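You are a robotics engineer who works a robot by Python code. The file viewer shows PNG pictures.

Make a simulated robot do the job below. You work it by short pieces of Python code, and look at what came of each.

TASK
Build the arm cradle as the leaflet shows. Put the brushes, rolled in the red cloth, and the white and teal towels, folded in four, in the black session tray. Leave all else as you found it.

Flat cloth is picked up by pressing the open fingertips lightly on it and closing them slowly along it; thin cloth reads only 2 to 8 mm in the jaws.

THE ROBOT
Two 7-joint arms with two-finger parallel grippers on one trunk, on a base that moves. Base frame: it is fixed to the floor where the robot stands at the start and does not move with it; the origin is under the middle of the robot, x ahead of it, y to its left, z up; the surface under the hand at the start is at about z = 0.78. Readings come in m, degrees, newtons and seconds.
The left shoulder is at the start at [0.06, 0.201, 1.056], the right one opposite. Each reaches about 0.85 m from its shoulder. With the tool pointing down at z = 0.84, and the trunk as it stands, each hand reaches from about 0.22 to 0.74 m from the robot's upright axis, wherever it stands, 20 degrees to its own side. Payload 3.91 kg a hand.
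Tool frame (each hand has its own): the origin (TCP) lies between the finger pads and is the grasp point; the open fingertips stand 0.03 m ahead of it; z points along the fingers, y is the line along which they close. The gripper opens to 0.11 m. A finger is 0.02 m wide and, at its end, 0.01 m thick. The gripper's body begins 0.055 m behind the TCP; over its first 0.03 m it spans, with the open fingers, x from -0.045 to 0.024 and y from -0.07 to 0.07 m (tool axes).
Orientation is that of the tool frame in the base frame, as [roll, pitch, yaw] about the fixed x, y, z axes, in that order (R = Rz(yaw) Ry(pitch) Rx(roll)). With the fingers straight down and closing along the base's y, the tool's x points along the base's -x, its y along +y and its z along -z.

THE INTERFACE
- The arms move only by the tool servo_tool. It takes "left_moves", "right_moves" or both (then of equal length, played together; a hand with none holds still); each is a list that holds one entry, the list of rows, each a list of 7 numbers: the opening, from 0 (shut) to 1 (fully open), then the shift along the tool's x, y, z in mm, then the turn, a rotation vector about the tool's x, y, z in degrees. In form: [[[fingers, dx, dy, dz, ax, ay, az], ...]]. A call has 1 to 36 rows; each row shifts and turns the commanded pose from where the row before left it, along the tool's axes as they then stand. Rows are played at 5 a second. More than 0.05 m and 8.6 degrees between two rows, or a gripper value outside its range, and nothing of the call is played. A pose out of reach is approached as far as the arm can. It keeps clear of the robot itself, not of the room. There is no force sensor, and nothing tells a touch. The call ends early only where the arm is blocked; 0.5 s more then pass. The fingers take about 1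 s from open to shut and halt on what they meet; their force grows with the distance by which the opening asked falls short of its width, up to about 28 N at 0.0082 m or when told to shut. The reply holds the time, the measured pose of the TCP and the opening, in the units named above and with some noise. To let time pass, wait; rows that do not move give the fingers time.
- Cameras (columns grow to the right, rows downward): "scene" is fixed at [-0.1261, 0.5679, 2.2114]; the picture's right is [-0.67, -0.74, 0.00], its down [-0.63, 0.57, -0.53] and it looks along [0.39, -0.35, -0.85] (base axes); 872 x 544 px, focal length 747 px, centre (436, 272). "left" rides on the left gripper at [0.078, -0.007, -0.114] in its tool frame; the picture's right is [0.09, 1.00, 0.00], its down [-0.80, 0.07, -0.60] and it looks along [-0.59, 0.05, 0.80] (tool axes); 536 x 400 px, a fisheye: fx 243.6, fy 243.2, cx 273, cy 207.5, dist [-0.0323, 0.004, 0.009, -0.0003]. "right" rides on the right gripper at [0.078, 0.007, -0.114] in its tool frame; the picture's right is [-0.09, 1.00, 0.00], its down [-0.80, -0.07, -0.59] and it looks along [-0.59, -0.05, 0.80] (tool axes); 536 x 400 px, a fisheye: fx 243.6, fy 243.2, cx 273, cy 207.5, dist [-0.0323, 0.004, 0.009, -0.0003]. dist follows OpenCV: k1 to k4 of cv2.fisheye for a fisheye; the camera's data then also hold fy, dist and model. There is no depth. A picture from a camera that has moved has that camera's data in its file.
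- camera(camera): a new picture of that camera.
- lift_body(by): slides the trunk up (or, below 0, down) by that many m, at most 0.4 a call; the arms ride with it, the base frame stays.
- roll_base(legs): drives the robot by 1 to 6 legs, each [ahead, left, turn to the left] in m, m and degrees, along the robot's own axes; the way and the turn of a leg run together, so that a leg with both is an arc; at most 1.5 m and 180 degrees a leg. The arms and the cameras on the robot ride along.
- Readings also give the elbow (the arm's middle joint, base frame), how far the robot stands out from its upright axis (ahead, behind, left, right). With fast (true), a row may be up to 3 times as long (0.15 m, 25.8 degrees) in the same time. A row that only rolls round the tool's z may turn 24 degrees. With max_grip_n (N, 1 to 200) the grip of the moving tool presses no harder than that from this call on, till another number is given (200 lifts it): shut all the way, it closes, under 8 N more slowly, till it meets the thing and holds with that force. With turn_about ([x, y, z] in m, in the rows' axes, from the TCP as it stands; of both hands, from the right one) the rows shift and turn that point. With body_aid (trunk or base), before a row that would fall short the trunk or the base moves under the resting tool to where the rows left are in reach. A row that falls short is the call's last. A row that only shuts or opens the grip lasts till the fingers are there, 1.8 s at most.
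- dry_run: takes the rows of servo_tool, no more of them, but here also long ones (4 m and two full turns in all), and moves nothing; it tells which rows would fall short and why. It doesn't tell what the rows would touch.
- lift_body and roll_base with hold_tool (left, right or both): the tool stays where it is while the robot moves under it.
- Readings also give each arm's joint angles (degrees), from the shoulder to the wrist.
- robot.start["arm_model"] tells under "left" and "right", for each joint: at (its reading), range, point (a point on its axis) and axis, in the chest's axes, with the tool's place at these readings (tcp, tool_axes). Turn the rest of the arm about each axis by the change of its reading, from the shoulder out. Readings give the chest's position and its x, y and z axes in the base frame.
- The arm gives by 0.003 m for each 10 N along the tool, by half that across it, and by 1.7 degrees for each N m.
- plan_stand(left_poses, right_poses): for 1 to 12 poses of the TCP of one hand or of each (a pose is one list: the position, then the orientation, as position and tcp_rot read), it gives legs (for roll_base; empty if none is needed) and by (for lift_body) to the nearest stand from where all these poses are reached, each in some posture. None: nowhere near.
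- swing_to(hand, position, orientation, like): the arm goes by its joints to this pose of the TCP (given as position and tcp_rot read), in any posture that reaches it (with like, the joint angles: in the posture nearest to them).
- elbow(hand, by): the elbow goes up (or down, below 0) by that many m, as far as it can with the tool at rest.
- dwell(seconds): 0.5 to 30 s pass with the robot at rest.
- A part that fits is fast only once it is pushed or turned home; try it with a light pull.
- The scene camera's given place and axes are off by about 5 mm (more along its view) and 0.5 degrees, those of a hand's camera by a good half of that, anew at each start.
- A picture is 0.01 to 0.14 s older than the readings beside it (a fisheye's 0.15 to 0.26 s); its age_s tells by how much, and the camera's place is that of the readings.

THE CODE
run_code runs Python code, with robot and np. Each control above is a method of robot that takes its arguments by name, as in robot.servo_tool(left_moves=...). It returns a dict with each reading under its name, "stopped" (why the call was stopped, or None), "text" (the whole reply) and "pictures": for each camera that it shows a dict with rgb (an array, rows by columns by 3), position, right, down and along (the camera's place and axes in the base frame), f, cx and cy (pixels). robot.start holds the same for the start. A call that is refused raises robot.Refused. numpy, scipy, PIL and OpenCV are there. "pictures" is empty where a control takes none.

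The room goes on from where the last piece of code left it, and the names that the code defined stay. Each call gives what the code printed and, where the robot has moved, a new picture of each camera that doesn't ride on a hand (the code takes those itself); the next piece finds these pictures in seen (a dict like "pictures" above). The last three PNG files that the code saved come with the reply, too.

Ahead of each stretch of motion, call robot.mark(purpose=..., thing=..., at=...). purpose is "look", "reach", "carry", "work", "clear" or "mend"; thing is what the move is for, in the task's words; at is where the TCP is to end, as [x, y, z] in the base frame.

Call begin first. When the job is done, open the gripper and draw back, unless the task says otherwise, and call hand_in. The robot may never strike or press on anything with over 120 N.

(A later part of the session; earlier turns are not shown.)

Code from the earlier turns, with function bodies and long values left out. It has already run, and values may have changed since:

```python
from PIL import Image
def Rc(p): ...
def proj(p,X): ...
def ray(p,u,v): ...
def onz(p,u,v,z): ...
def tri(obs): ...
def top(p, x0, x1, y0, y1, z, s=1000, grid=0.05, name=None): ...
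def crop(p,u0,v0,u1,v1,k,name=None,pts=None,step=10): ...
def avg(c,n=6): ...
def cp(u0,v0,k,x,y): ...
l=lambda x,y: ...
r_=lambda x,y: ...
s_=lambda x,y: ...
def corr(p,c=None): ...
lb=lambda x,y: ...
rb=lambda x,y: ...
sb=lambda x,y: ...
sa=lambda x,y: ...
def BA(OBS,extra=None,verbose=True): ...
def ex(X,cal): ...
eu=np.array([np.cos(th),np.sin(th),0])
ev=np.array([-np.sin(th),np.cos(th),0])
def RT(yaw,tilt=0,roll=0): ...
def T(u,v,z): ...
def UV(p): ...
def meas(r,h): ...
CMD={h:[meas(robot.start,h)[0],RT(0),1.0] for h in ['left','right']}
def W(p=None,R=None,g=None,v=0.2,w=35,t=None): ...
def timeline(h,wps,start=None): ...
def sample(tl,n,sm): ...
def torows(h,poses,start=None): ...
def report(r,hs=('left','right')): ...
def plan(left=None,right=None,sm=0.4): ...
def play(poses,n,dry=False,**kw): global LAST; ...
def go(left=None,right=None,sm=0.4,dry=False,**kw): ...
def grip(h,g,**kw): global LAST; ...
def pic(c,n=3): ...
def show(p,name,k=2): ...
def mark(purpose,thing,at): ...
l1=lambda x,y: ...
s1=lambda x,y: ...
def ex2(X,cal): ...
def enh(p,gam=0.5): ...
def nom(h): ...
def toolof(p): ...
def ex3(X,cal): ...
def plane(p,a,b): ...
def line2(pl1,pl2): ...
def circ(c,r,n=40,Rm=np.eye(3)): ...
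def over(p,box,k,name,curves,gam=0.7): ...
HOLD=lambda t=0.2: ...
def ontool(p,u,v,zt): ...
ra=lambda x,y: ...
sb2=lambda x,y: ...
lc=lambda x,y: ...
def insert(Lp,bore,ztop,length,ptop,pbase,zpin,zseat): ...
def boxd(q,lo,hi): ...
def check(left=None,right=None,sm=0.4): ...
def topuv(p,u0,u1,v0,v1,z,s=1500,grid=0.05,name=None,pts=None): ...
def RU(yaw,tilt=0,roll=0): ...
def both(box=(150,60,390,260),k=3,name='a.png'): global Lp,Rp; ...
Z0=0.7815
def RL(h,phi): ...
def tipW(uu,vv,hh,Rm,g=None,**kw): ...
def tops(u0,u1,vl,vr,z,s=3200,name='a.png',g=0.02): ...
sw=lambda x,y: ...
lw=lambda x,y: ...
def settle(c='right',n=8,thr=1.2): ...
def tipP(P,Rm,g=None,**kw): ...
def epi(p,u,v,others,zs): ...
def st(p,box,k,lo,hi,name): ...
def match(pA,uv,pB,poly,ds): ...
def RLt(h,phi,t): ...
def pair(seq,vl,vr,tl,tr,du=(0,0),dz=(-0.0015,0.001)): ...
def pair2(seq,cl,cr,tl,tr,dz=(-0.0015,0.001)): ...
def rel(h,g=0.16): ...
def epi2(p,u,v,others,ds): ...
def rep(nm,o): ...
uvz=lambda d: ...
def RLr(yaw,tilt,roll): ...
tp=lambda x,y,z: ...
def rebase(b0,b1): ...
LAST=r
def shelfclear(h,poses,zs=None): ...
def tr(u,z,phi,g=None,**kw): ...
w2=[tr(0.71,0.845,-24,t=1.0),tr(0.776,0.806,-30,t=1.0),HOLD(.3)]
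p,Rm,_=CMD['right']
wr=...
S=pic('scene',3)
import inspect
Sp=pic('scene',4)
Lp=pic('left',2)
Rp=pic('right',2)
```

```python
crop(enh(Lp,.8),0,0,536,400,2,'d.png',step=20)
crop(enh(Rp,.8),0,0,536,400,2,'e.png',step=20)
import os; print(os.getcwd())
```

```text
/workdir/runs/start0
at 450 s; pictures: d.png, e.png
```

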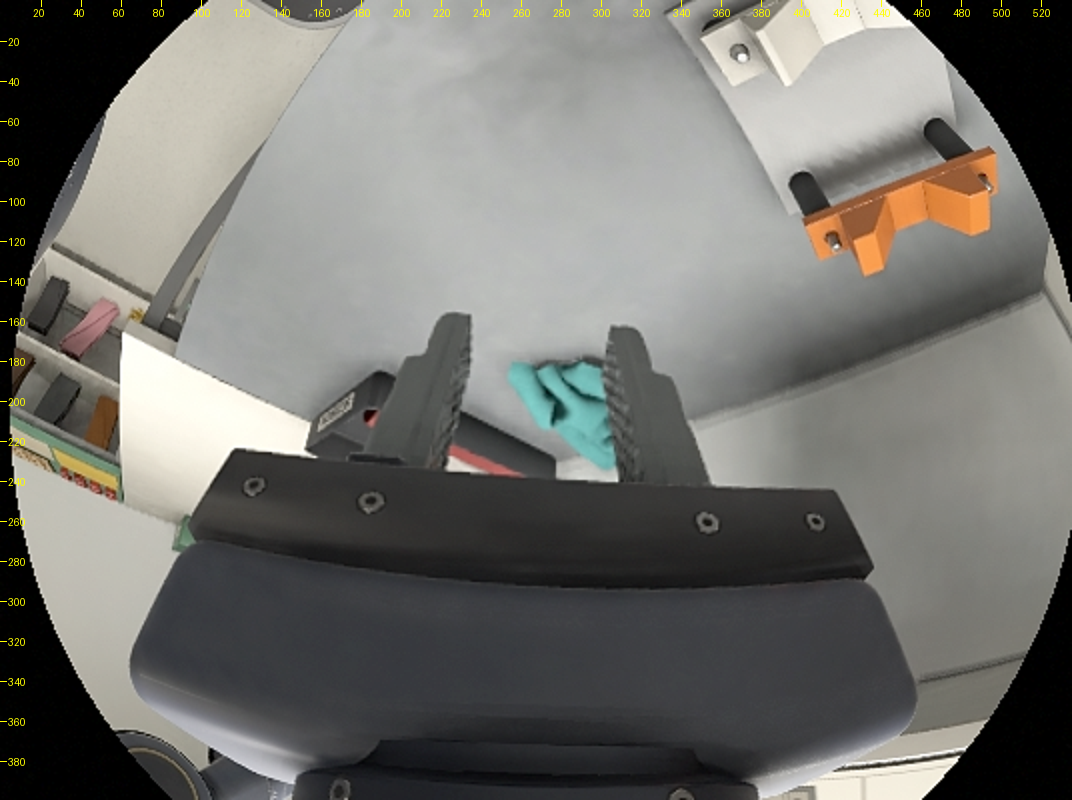

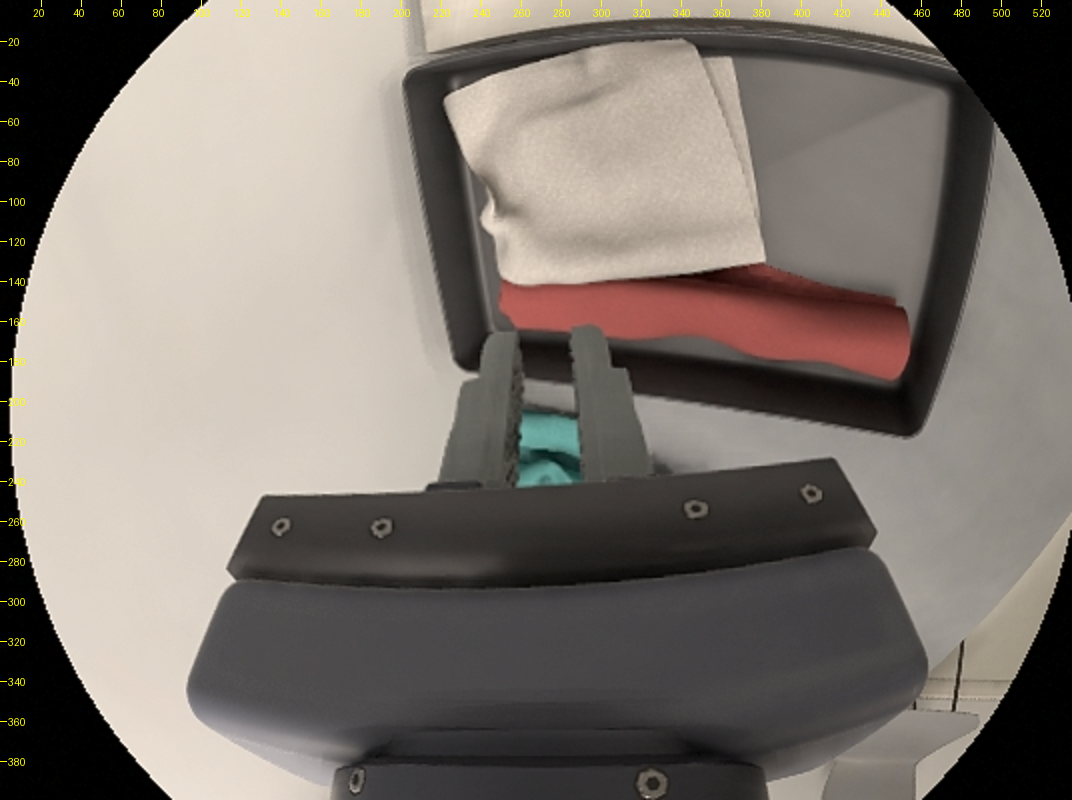

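```python
wr=[W(T(0.66,-0.285,0.985),RU(10,20),0.4,v=0.15,w=40)]
check(right=wr)
```

```text
right shelf clearance min 0.044 at row 12; wrist reach max 0.568
every row is in reach
at 450 s; pictures: scene
```

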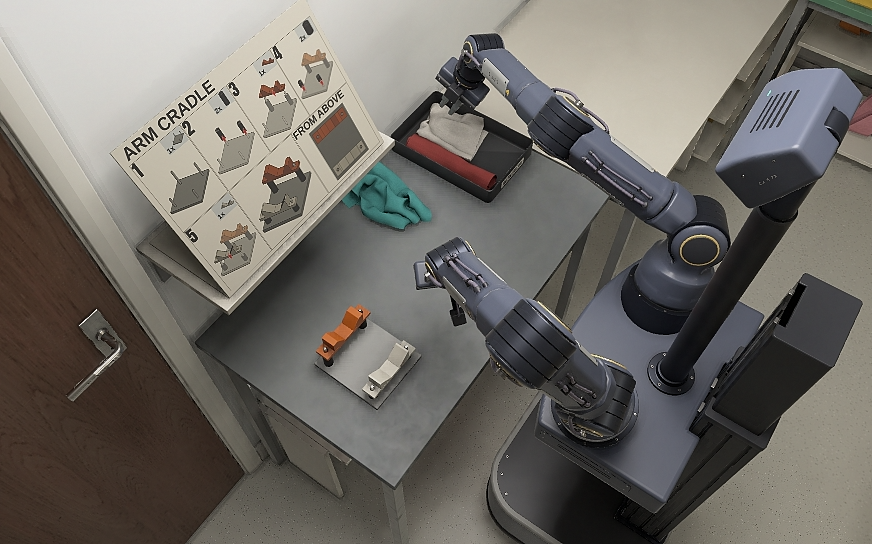

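```python
mark('reach','teal towel',T(0.66,-0.29,0.985))
wr=[W(T(0.66,-0.29,0.985),RU(10,20),0.4,v=0.15,w=40)]
go(right=wr)
R1=pic('right',3); L1=pic('left',3); S1=pic('scene',3)
crop(enh(R1,.9),160,20,400,220,5,'a.png',step=10)
topuv(R1,0.55,0.85,-0.40,-0.10,Z0+0.015,s=3300,grid=0.05,name='b.png')
```

```text
right p [ 0.7076 -0.1347  0.9841] uv [ 0.6592 -0.2904] err mm [-0.7 -0.6 -0.9] rot err [-0.22 -0.2  -0.7 ] w 0.0446 elbow [0.3323, -0.1195, 1.2153] q [-42.6, 74.7, -83.5, 65.7, -114.4, -65.7, 146.6]
t 453.2 stopped None chest [0.0375, -0.1625, 1.0565]
at 453 s; pictures: scene, a.png, b.png
```

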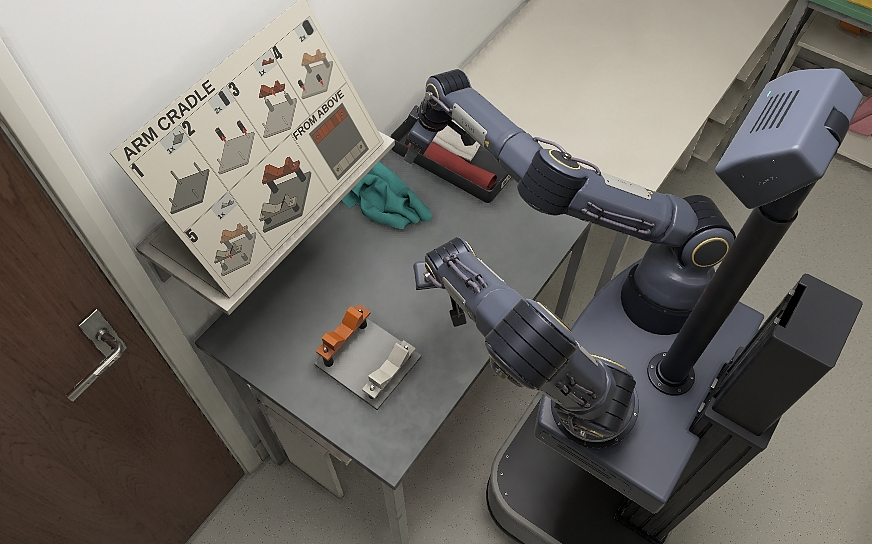

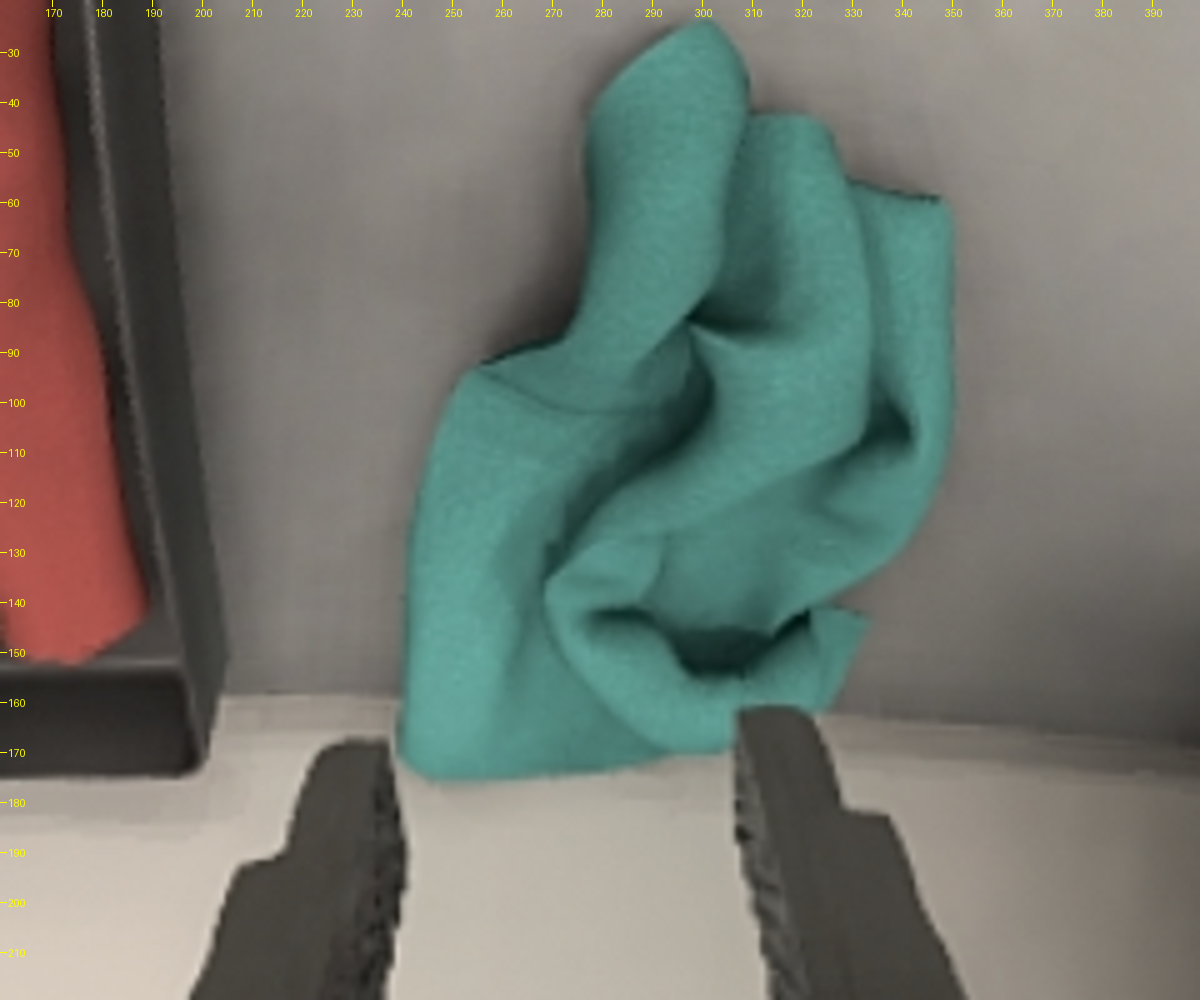

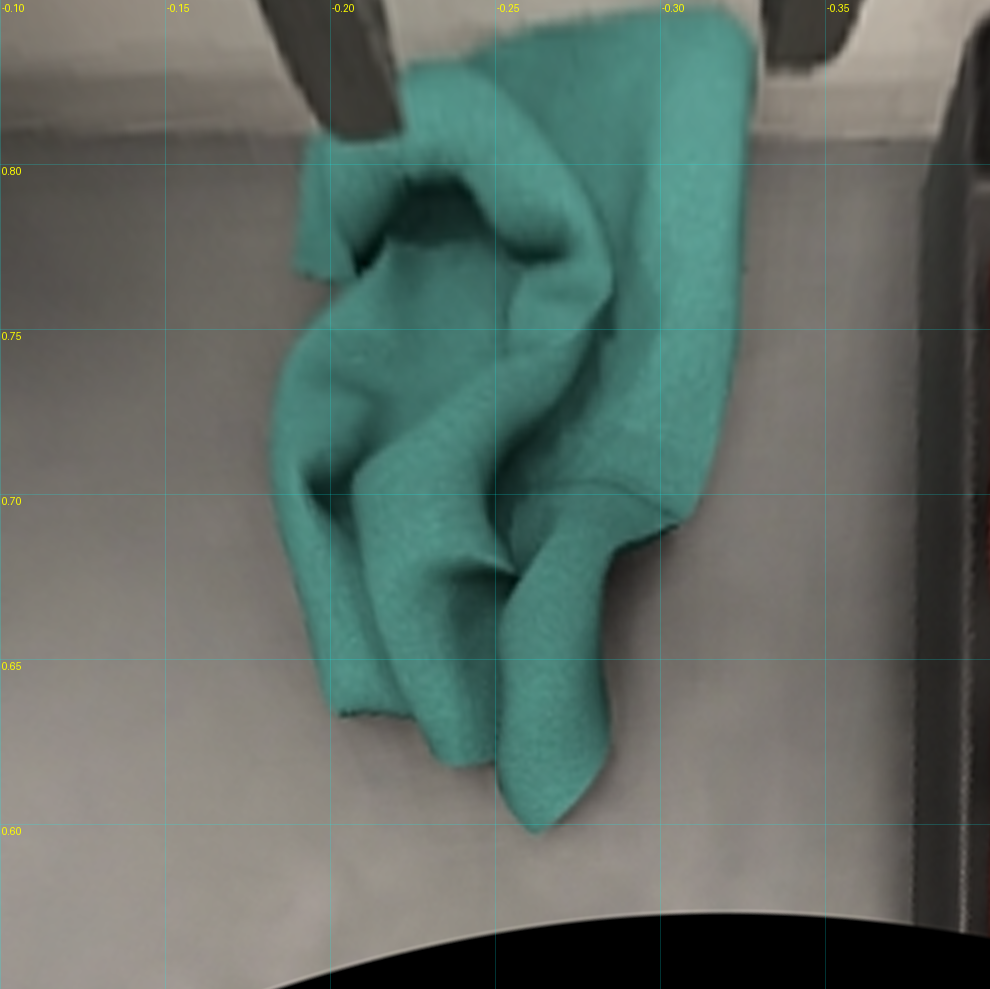

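```python
crop(enh(L1,.9),245,170,320,240,13,'a.png',step=5)
crop(enh(S1,.7),335,155,440,240,11,'b.png',step=5)
st(R1,(235,15,360,185),6,20,190,'c.png')
```

```text
at 453 s; pictures: a.png, b.png, c.png
```

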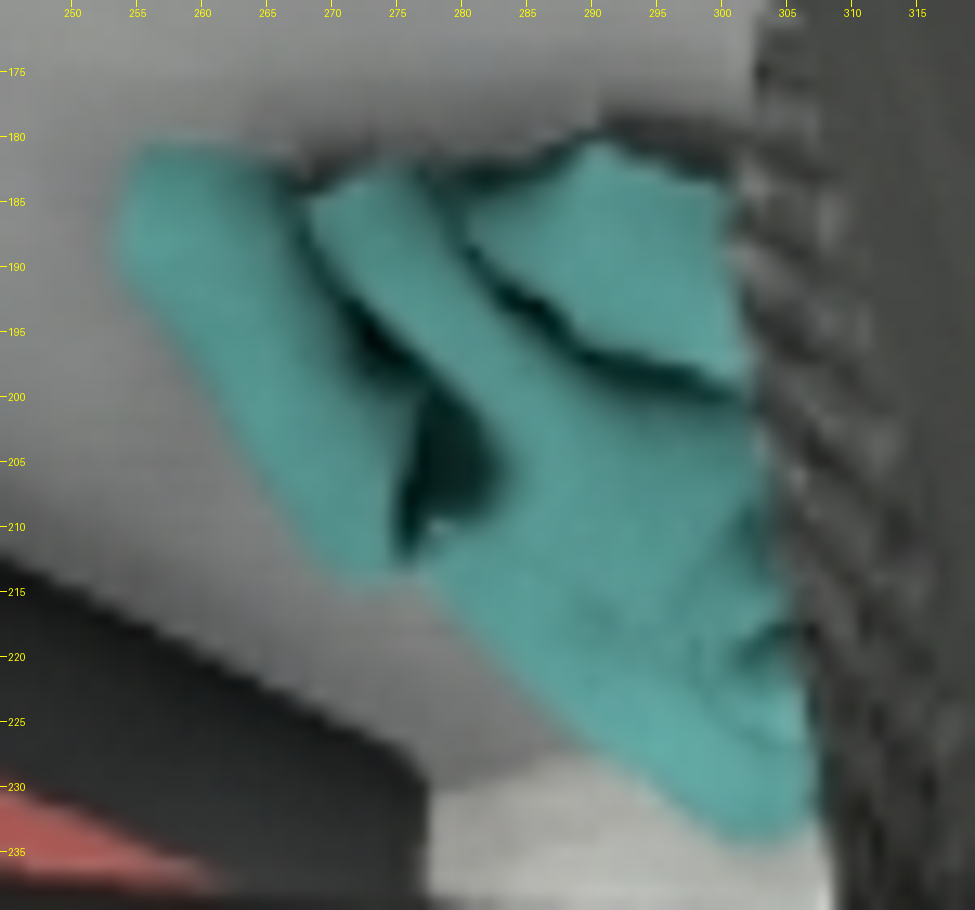

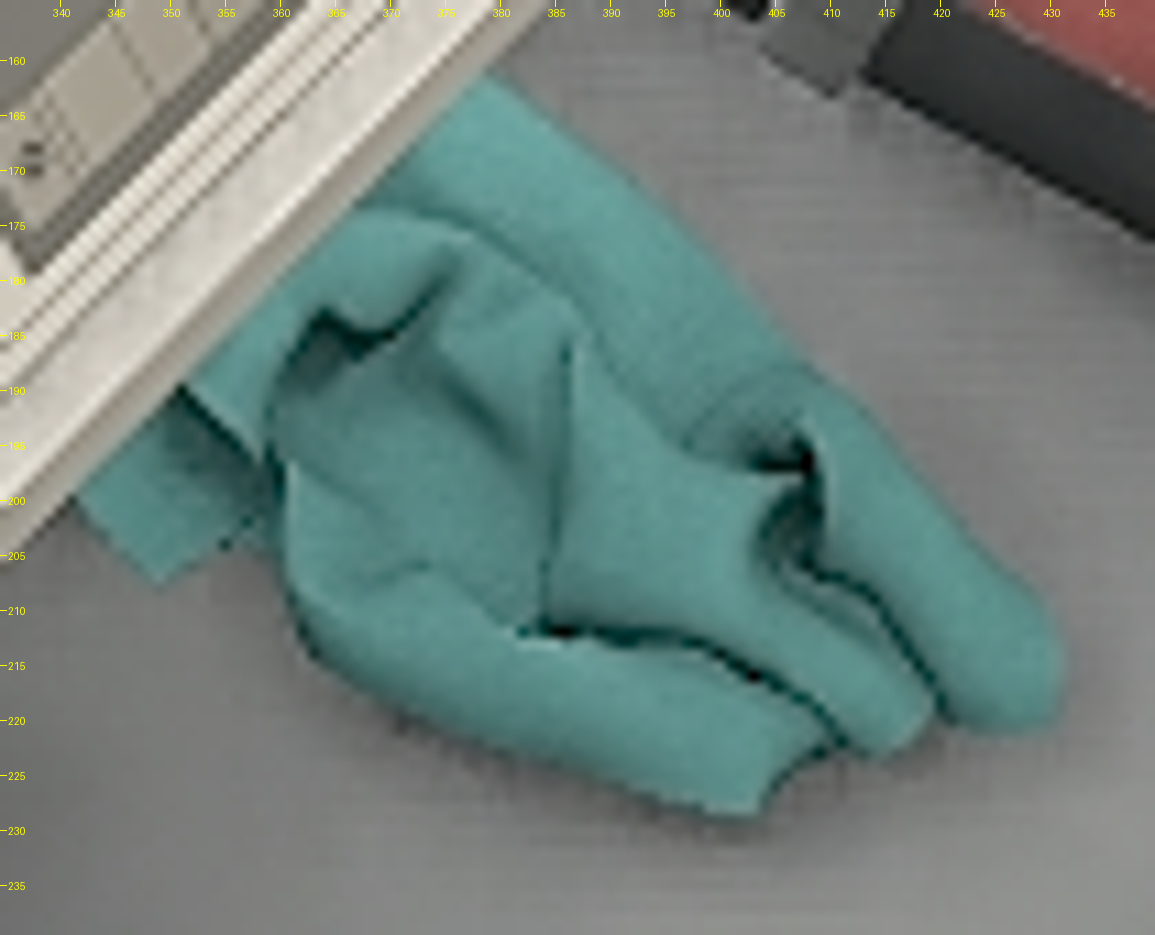

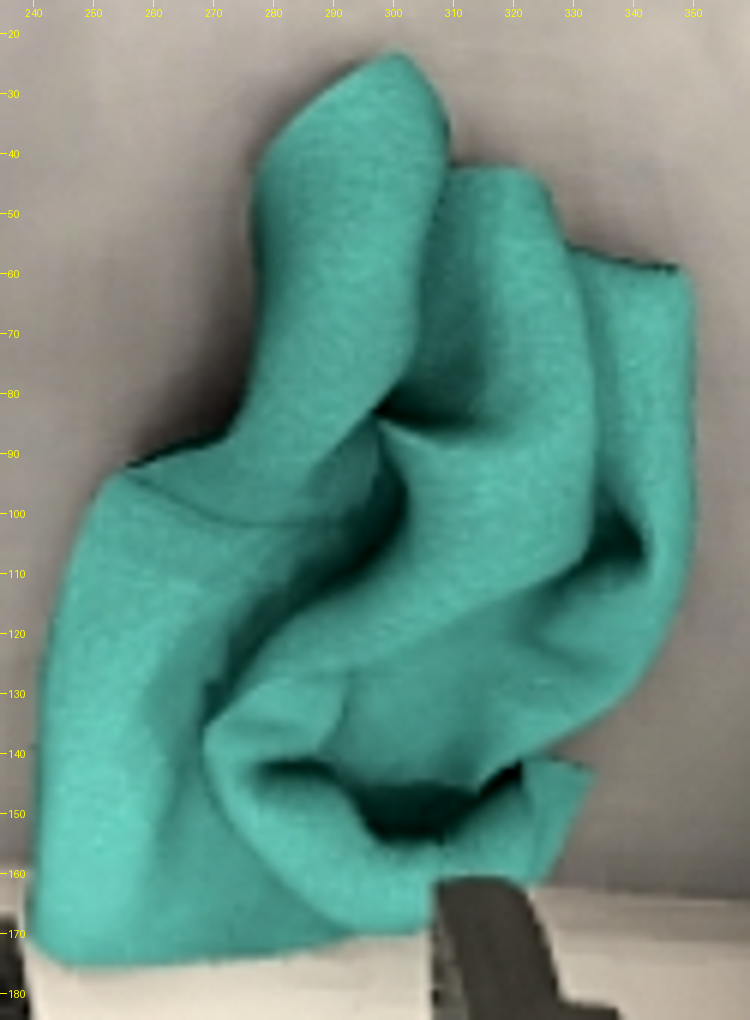

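```python
Rc1,Lc1,Sc1=corr(R1),corr(L1),corr(S1)
def t3(nm,o):
    X,e=tri(o);print(nm,np.round(UV(X),4),[x.tolist() for x in e]);return X
t3('farleft',[(Rc1,333.3,142.8),(Sc1,349,207.7)])
t3('nearleft',[(Rc1,348,59),(Sc1,403,228.3),(Lc1,290.5,180.3)])
t3('neartip',[(Rc1,300,23.5),(Sc1,429.5,219),(Lc1,255.5,182)])
t3('mid end',[(Rc1,322,43),(Sc1,417,221),(Lc1,271,183.5)])
t3('cusp',[(Rc1,297,84),(Sc1,407,197),(Lc1,277,210)])
from scipy import ndimage
def tealmask(p):
    a=p['rgb'].astype(int); return (a[...,1]-a[...,0]>18)
# silhouette carving for rough heights
uu,vv,zz=np.meshgrid(np.arange(0.57,0.72,0.002),np.arange(-0.33,-0.16,0.002),np.arange(0.782,0.85,0.002),indexing='ij')
X=uu[...,None]*eu+vv[...,None]*ev+zz[...,None]*np.array([0,0,1.])
ok=np.ones(uu.shape,bool)
for p in (Rc1,Lc1,Sc1):
    m=ndimage.binary_fill_holes(tealmask(p)); q=np.round(proj(p,X)).astype(int)
    q[...,0]=q[...,0].clip(0,m.shape[1]-1);q[...,1]=q[...,1].clip(0,m.shape[0]-1)
    ok&=m[q[...,1],q[...,0]]
H=np.where(ok,zz,0).max(2)
for i in range(10,50,4): print('%.3f'%uu[i,0,0],' '.join('%2d'%max(0,(h-Z0)*1000) for h in H[i,::-1][10:70:2]))
print('     ',' '.join('%2d'%((-v*1000)%100) for v in vv[0,::-1,0][10:70:2]))
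```

```text
farleft [ 0.7827 -0.1817  0.7776] [[0.0, -0.1], [-0.1, -0.0]]
nearleft [ 0.6356 -0.1994  0.7911] [[0.5, 0.9], [-0.3, 0.0], [-0.9, -0.4]]
neartip [ 0.6014 -0.2605  0.7865] [[0.8, 1.4], [0.3, -0.1], [-0.5, -0.5]]
mid end [ 0.6199 -0.2347  0.7923] [[0.2, 0.7], [0.0, 0.1], [-0.3, -0.2]]
cusp [ 0.6657 -0.2599  0.8227] [[0.9, 2.4], [0.2, 0.1], [-0.9, -0.7]]
0.590  0  0  0  0  0  0  0  0  0  0  0  0  0  0  0  0  0  0  0  0  0  0  0  0  0  0  0  0  0  0
0.598  0  0  0  0  0  0  0  0  0  0  0  0  0  0  0  0  0  0  0  0 24  0  0  0  0  0  0  0  0  0
0.606  0  0  0  0  0  0  0  0  0  0  0  0  0  0  0  0  0  0 20 32 28 26 14  0  0  0  0  0  0  0
0.614  0  0  0  0  0  0  0  0  0  0  0  0  0  0 42 62 58 52 44 38 32 28 24 18 12  0  0  0  0  0
0.622  0  0  0  0  0  0  0  0  0 66 66 66 66 66 66 66 64 56 52 46 40 32 26 22 18  8  0  0  0  0
0.630  0  0  0  0  0  0 34 46 60 66 66 66 66 66 66 66 66 62 58 54 46 40 34 26 18 10  0  0  0  0
0.638  0  0  0  0 14 26 40 54 66 66 66 66 66 66 66 66 66 66 62 56 52 48 40 34 26 20  0  0  0  0
0.646  0  0  0  0 20 34 46 60 66 66 66 66 66 66 66 66 66 66 62 60 56 52 46 42 30 22  0  0  0  0
0.654  0  0  0 14 26 40 54 66 66 66 66 66 66 66 66 66 64 60 60 60 56 54 50 46 40 28  0  0  0  0
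0.662  0  0  0 20 34 48 60 66 66 66 66 66 66 66 66 66 66 60 58 54 54 54 50 48 42 36  0  0  0  0
      81 85 89 93 97  1  5  9 13 17 21 25 29 33 37 41 45 49 53 57 61 65 69 73 77 82 86 90 94 98
at 453 s; pictures: none, as the robot has not moved
```

```python
for j in robot.start['arm_model']['right']['joints'] if isinstance(robot.start['arm_model']['right'],dict) and 'joints' in robot.start['arm_model']['right'] else []: print(j['range'],end=' ')
print()
Rg=RU(10,15)
wr=[tipW(0.632,-0.206,0.07,Rg,0.37,v=0.15),tipW(0.647,-0.204,0.008,Rg,0.37,v=0.07)]
lift=[tipW(0.62,-0.21,0.08,Rg,v=0.1),tipW(0.50,-0.23,0.26,RU(15,25),v=0.16),tipP(T(0.43,-0.24,1.19),RU(30,35),v=0.14)]
check(right=wr+lift)
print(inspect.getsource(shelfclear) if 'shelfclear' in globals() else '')
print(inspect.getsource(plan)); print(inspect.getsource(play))
```

```text
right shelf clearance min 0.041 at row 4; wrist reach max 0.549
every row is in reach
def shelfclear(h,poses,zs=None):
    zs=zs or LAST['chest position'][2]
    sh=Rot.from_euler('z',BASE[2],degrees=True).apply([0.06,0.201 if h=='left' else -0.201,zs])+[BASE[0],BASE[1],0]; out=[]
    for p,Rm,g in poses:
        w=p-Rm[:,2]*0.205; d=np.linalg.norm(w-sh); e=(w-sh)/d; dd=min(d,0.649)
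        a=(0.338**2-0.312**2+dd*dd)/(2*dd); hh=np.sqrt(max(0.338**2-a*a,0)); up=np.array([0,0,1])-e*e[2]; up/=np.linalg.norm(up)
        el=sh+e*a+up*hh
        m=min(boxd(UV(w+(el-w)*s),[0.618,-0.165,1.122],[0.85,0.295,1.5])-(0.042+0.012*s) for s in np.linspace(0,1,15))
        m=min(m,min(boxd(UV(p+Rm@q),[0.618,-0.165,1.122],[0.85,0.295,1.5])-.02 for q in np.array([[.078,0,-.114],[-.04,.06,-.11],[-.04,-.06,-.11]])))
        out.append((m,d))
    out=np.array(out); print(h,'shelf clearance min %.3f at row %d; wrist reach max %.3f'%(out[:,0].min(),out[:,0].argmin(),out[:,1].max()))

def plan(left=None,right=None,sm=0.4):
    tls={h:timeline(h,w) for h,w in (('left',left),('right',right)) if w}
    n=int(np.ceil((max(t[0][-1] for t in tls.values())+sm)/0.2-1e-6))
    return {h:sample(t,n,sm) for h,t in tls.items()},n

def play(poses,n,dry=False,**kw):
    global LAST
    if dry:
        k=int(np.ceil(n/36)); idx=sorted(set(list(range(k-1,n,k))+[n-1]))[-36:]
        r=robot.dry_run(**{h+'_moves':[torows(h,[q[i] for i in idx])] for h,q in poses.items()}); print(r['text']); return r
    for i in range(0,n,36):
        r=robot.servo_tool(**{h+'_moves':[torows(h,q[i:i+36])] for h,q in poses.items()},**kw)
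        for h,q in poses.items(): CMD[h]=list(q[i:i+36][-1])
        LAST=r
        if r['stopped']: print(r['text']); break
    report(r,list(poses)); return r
at 453 s; pictures: scene
```

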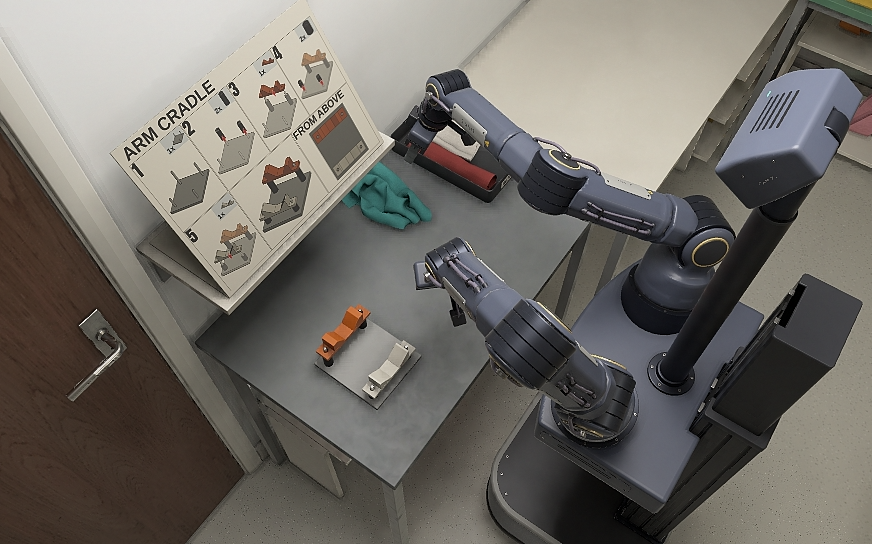

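```python
mark('reach','teal towel',T(0.64,-0.205,0.82))
go(right=[tipW(0.632,-0.208,0.065,Rg,0.37,v=0.15)])
R2=pic('right',3); L2=pic('left',3)
st(R2,(140,50,380,250),5,20,200,'a.png')
topuv(R2,0.57,0.75,-0.33,-0.15,Z0+0.012,s=5000,grid=0.02,name='b.png')
```

```text
right p [ 0.6559 -0.0651  0.8727] uv [ 0.6244 -0.211 ] err mm [ 0.5 -1.6 -2.8] rot err [-0.14 -0.17 -0.55] w 0.0414 elbow [0.3056, -0.0737, 1.1654] q [-48.4, 86.1, -77.1, 70.1, -110.5, -59.2, 152.0]
t 454.9 stopped None chest [0.0374, -0.1622, 1.0565]
at 455 s; pictures: scene, a.png, b.png
```

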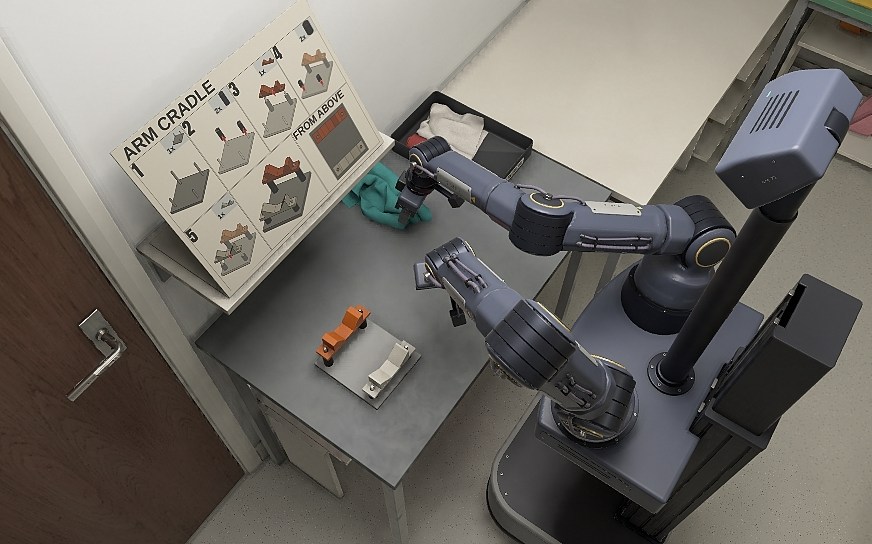

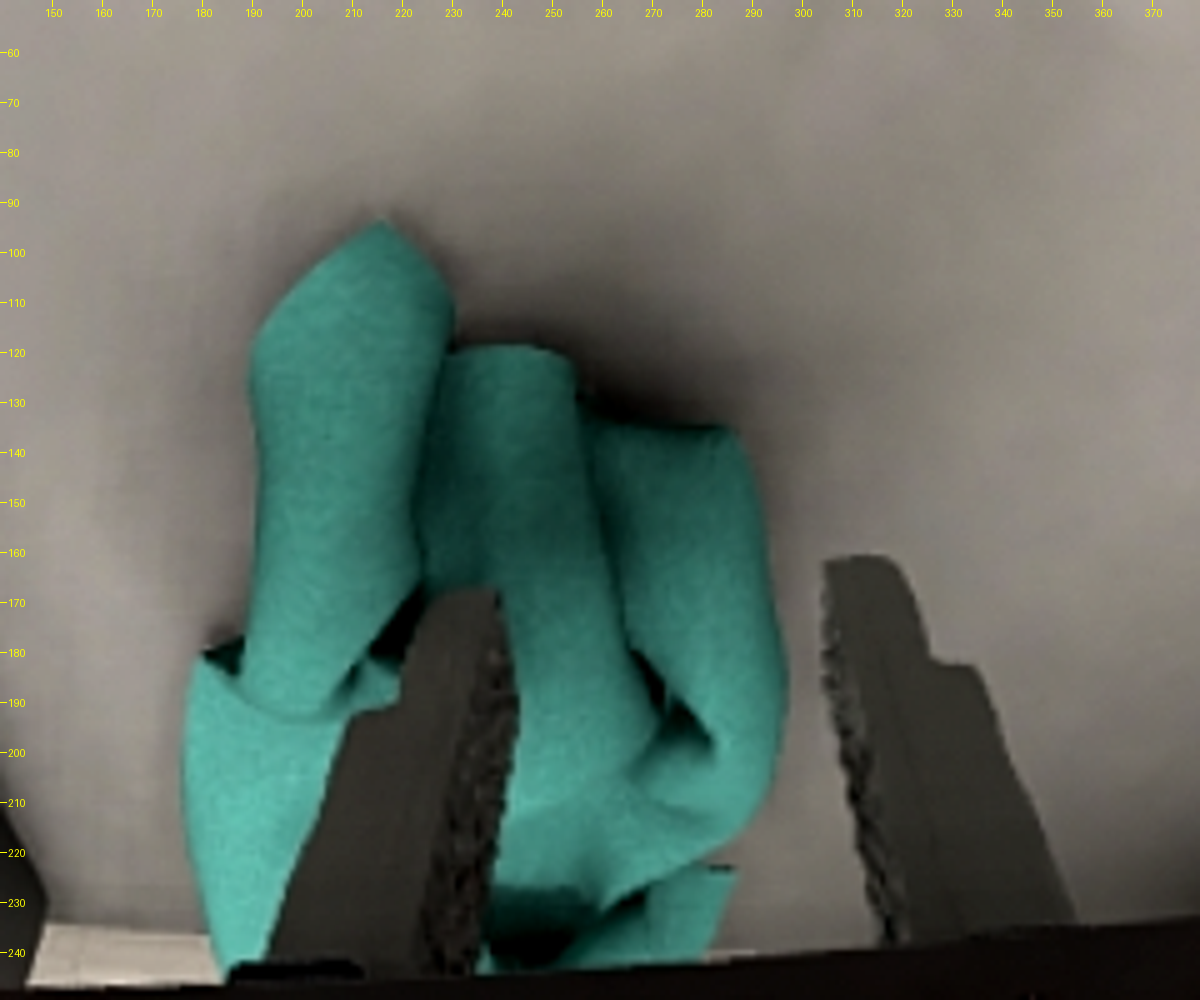

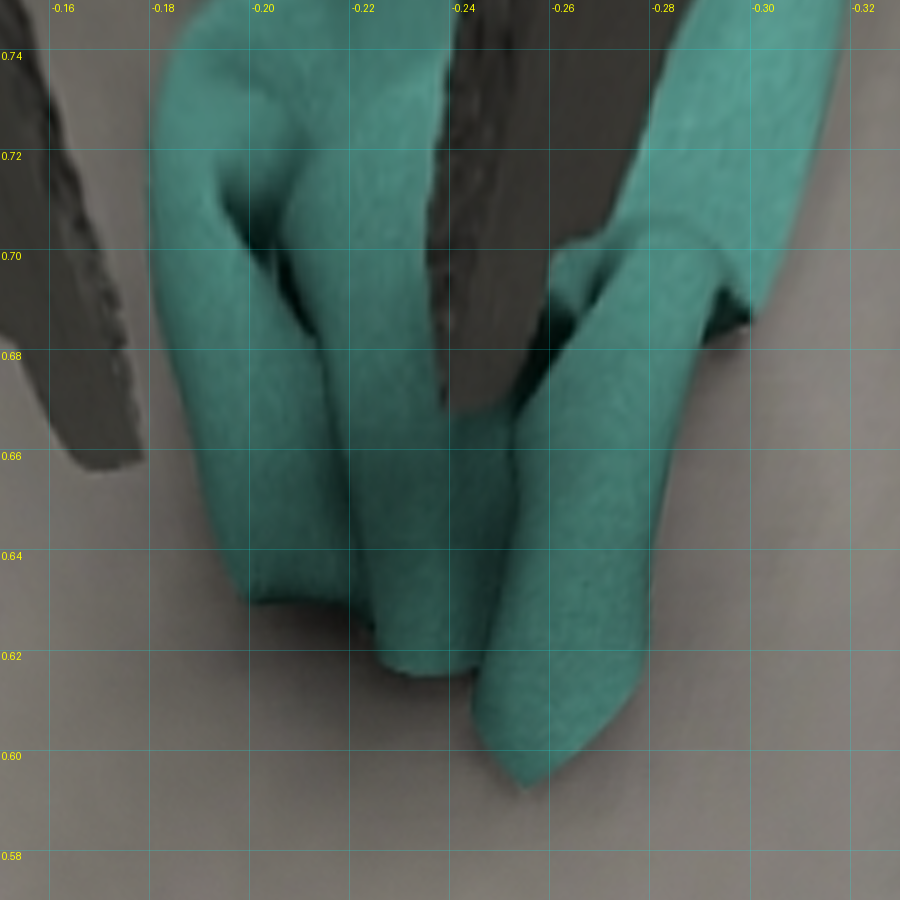

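```python
Rc2,Lc2=corr(R2),corr(L2)
C0=t3('corner',[(Rc1,300.5,23.3),(Rc2,216,93.2)])
C0=t3('corner3',[(Rc1,300.5,23.3),(Rc2,216,93.2),(Lc1,255.5,181.5)])
t3('r shoulder',[(Rc1,277.5,42),(Rc2,190,120)])
t3('l shoulder',[(Rc1,309.5,38),(Rc2,230.5,111)])
t3('ridge2 end',[(Rc1,321,42.5),(Rc2,247,119)])
print(robot.start['arm_model']['right'].keys() if isinstance(robot.start['arm_model']['right'],dict) else robot.start['arm_model']['right'])
am=robot.start['arm_model']['right']
try: print(am['range'])
except Exception as e: print(am)
st(R2,(175,80,270,175),10,10,170,'a.png')
```

```text
corner [ 0.6021 -0.259   0.7715] [[-0.2, -0.3], [0.2, 0.3]]
corner3 [ 0.5989 -0.2588  0.7857] [[2.0, -0.3], [-2.7, 3.9], [-0.7, -1.2]]
r shoulder [ 0.6277 -0.2838  0.7749] [[-0.6, -0.9], [0.8, 1.1]]
l shoulder [ 0.6195 -0.2466  0.773 ] [[-0.3, -0.4], [0.4, 0.6]]
ridge2 end [ 0.6229 -0.2326  0.7792] [[0.4, 0.5], [-0.6, -0.7]]
dict_keys(['at', 'range', 'point', 'axis', 'slides', 'tcp', 'tool_axes'])
[[-129.0, 129.0], [-84.0, 118.0], [-147.0, 147.0], [2.0, 152.0], [-164.0, 164.0], [-115.0, 115.0], [-172.0, 172.0]]
at 455 s; pictures: a.png
```

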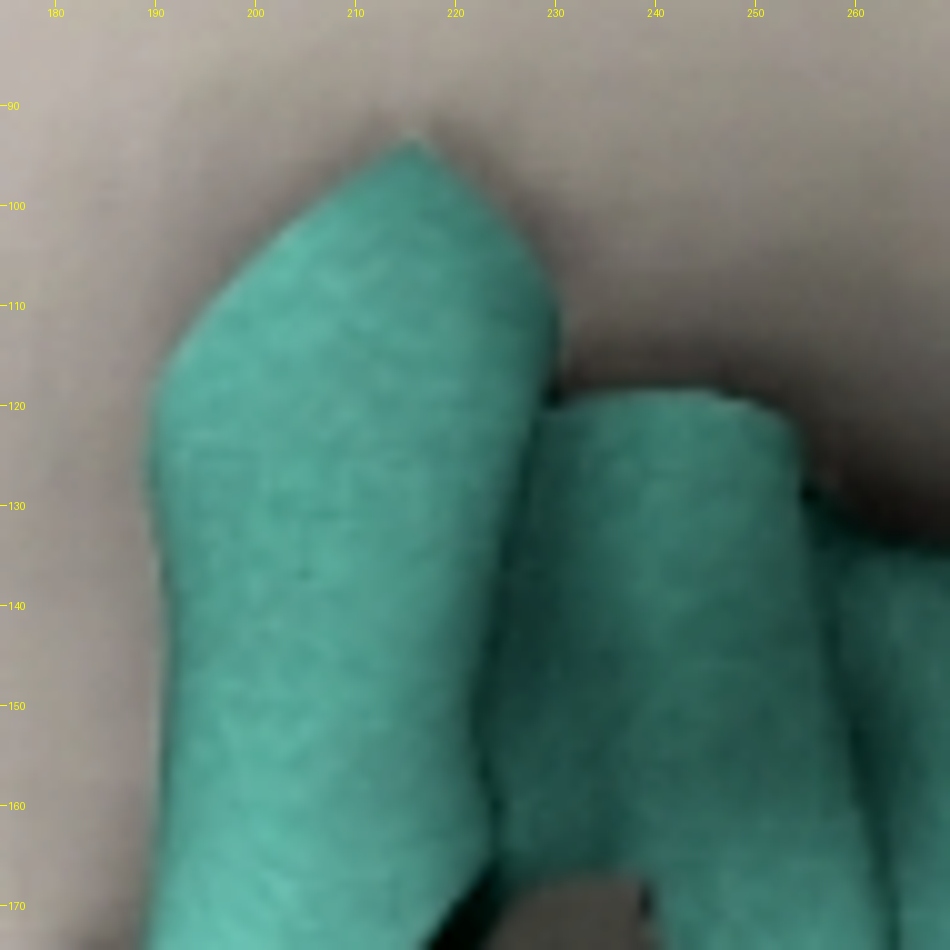

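```python
Rg=RU(0,2)
wr=[W(T(0.607,-0.2605,0.850),Rg,0.42,v=0.09),W(T(0.6075,-0.2605,0.8145),Rg,0.42,v=0.05)]
check(right=wr)
mark('reach','teal towel',T(0.6075,-0.2605,0.8145))
go(right=wr)
R3=pic('right',3)
st(R3,(190,110,360,250),7,10,190,'a.png')
```

```text
right shelf clearance min 0.045 at row 0; wrist reach max 0.554
every row is in reach
right p [ 0.6496 -0.1193  0.8126] uv [ 0.6061 -0.2624] err mm [-0.9 -2.1 -1.9] rot err [-0.  -0.  -0.5] w 0.0453 elbow [0.351, -0.0915, 1.1263] q [-39.1, 90.5, -76.4, 64.4, -114.1, -67.9, 161.1]
t 457.1 stopped None chest [0.0376, -0.1624, 1.0565]
at 457 s; pictures: scene, a.png
```

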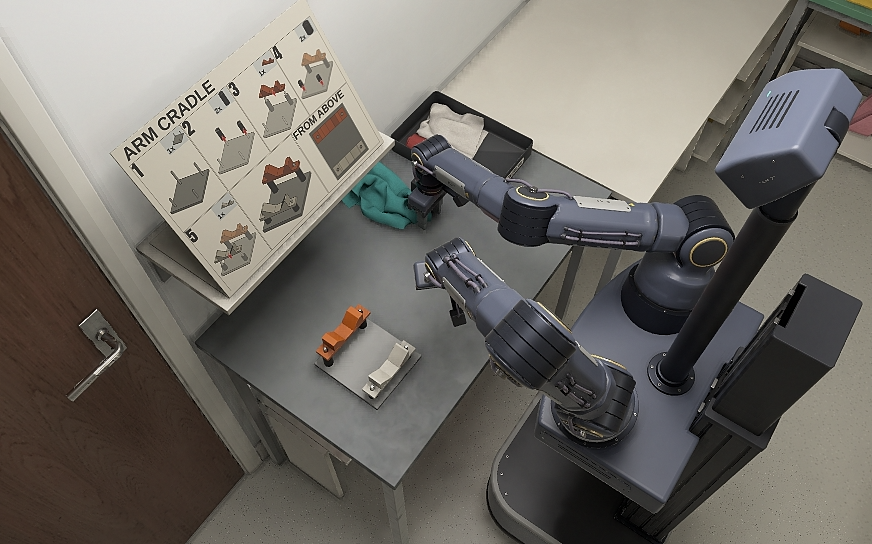

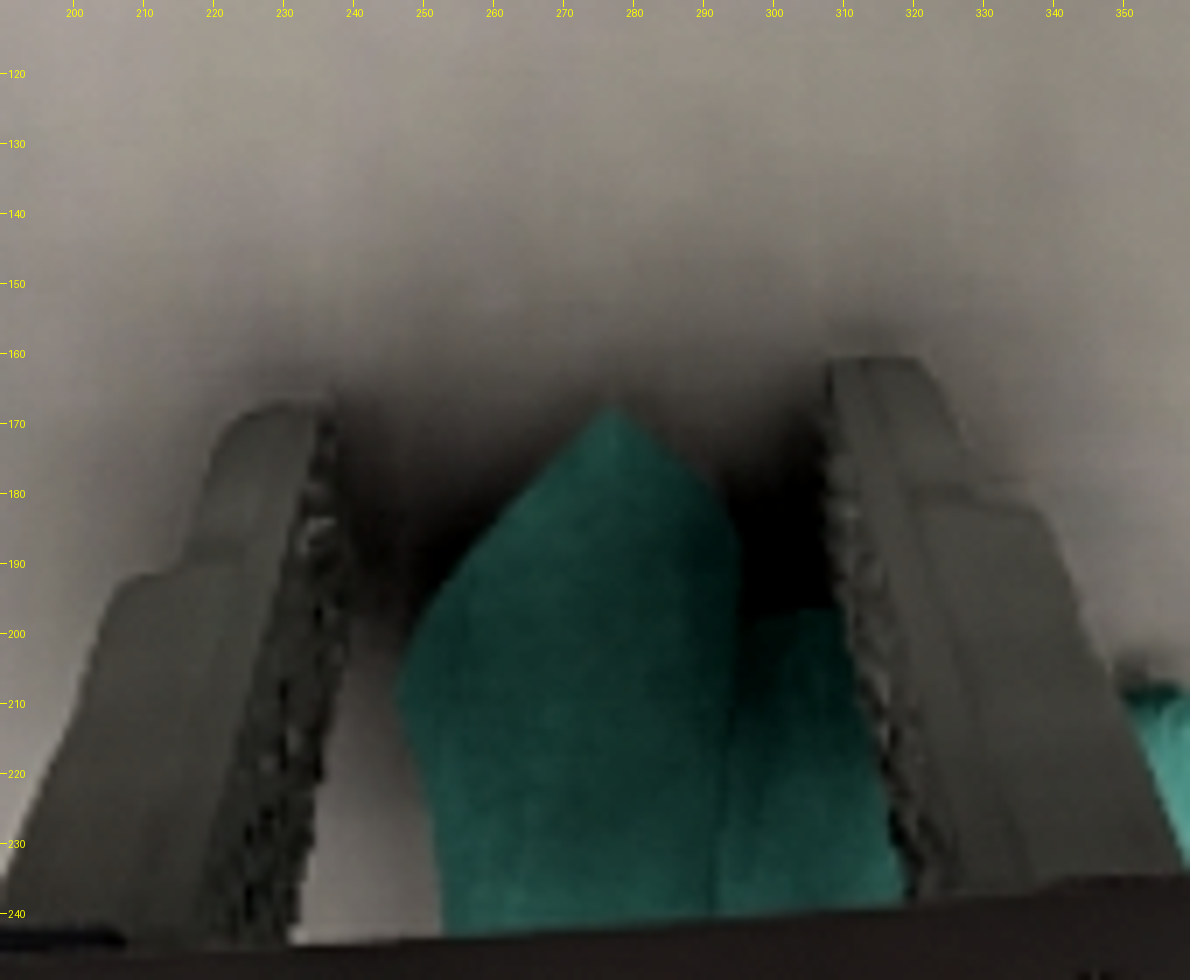

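```python
Rc3=corr(R3)
p_,R_,_=CMD['right']
pm=np.array(LAST['right position']) if 'right position' in LAST else None
print([k for k in LAST.keys()][:30])
t3('corner',[(Rc2,216,93.2),(Rc3,277,167.5)])
t3('r sh',[(Rc2,190,120),(Rc3,246.5,207)])
t3('l sh',[(Rc2,230.5,111),(Rc3,295,187)])
t3('ridge2',[(Rc2,233,120),(Rc3,298,198)])
for z in (0.783,0.79,0.8): print(z,np.round(UV(onz(Rc3,277,167.5,z)),4),np.round(UV(onz(Rc3,305,196.5,z)),4))
```

```text
['stopped', 'text', 'time_s', 'left_position', 'left_tcp_rot', 'left_gripper_width', 'left_joint angles', 'left_elbow', 'right_position', 'right_tcp_rot', 'right_gripper_width', 'right_joint angles', 'right_elbow', "right joints allow a turn about the tool's z of", 'trunk travel left (down, up)', 'robot x, y, heading', 'stands out', 'chest position', 'chest axes', 'pictures']
corner [ 0.6007 -0.2589  0.7759] [[-0.6, 1.0], [0.6, -1.4]]
r sh [ 0.6162 -0.2797  0.796 ] [[-2.4, 2.3], [2.7, -3.1]]
l sh [ 0.619  -0.2473  0.7749] [[-0.6, 1.0], [0.6, -1.3]]
ridge2 [ 0.6277 -0.2454  0.7764] [[-0.9, 1.3], [0.9, -1.6]]
0.783 [ 0.5979 -0.2592  0.783 ] [ 0.6235 -0.2414  0.783 ]
0.79 [ 0.5941 -0.2589  0.79  ] [ 0.6184 -0.242   0.79  ]
0.8 [ 0.5886 -0.2586  0.8   ] [ 0.6111 -0.2429  0.8   ]
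at 457 s; pictures: none, as the robot has not moved
```

```python
mark('work','teal towel',T(0.6075,-0.2605,0.8145))
go(right=[W(T(0.6082,-0.2605,0.8140),Rg,0.0,t=1.6),HOLD(.4)],max_grip_n=20)
R4=pic('right',3)
st(R4,(190,110,360,250),7,10,190,'a.png')
```

```text
right p [ 0.6504 -0.1189  0.8122] uv [ 0.607  -0.2622] err mm [-0.8 -1.9 -1.8] rot err [-0.34  0.13 -0.41] w 0.0022 elbow [0.3472, -0.0906, 1.1261] q [-39.0, 90.7, -76.5, 63.8, -114.3, -68.2, 161.6]
t 461.2 stopped None chest [0.0375, -0.1624, 1.0565]
at 461 s; pictures: scene, a.png
```

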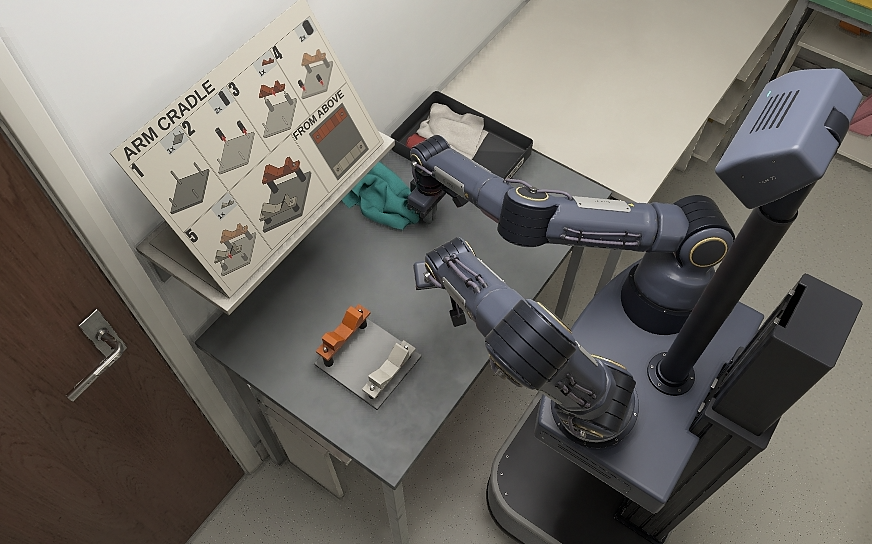

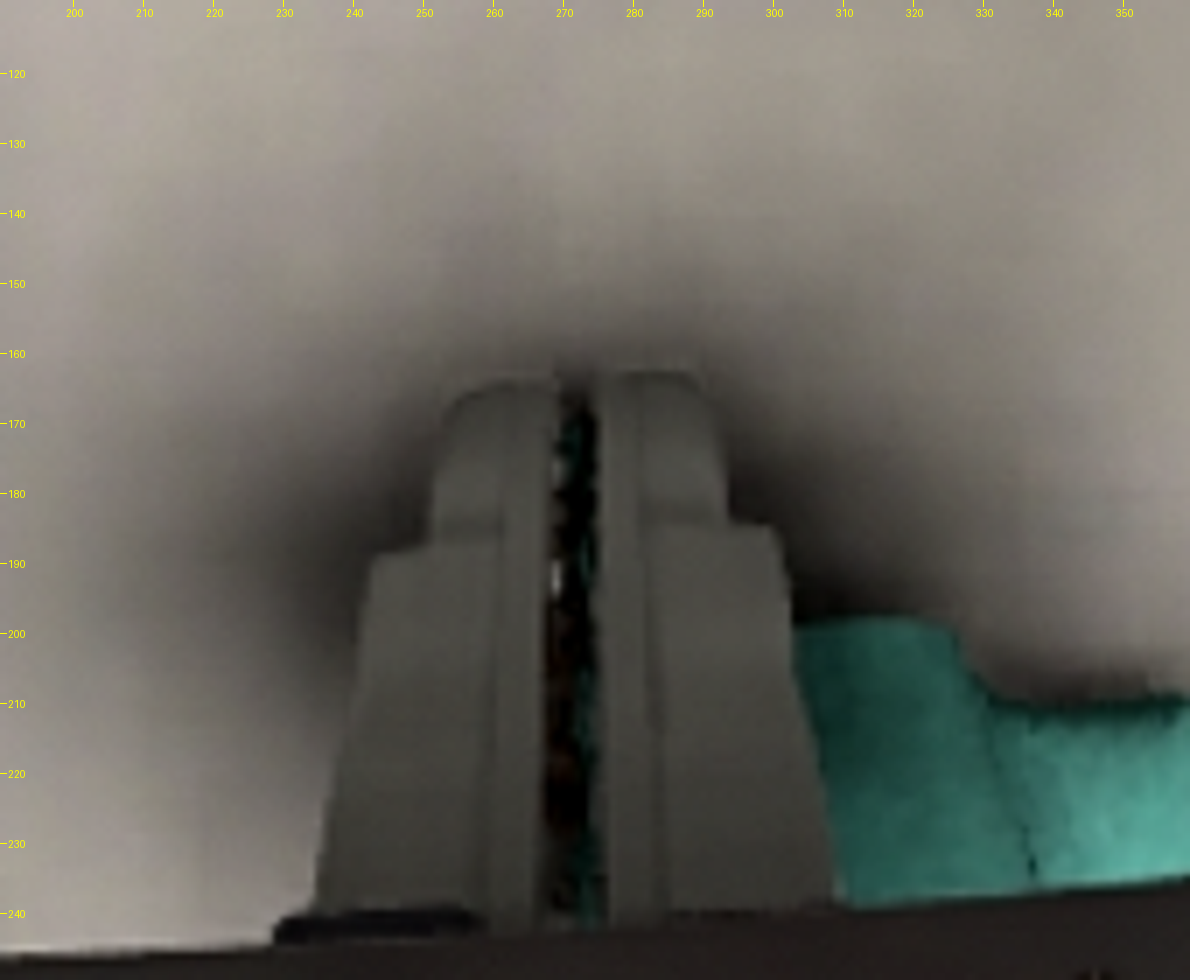

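```python
wr=[tipW(0.595,-0.26,0.05,RU(3,5),v=0.08),tipW(0.50,-0.25,0.24,RU(15,22),v=0.13),tipP(T(0.44,-0.245,1.20),RU(30,35),v=0.12)]
wl=[HOLD(1.0),W(T(0.43,-0.05,1.01),RU(-90,72),0.3,t=2.8)]
check(left=wl,right=wr)
```

```text
left shelf clearance min 0.114 at row 20; wrist reach max 0.389
right shelf clearance min 0.074 at row 7; wrist reach max 0.552
right hand would fall short: row 20, 21 (row 20: the arm would meet the robot's body; short by 0.019 m and 2.0 degrees; another posture of the arm reaches the last pose; with body_aid the robot looks for a place from which the rows are in reach)
at 461 s; pictures: scene
```

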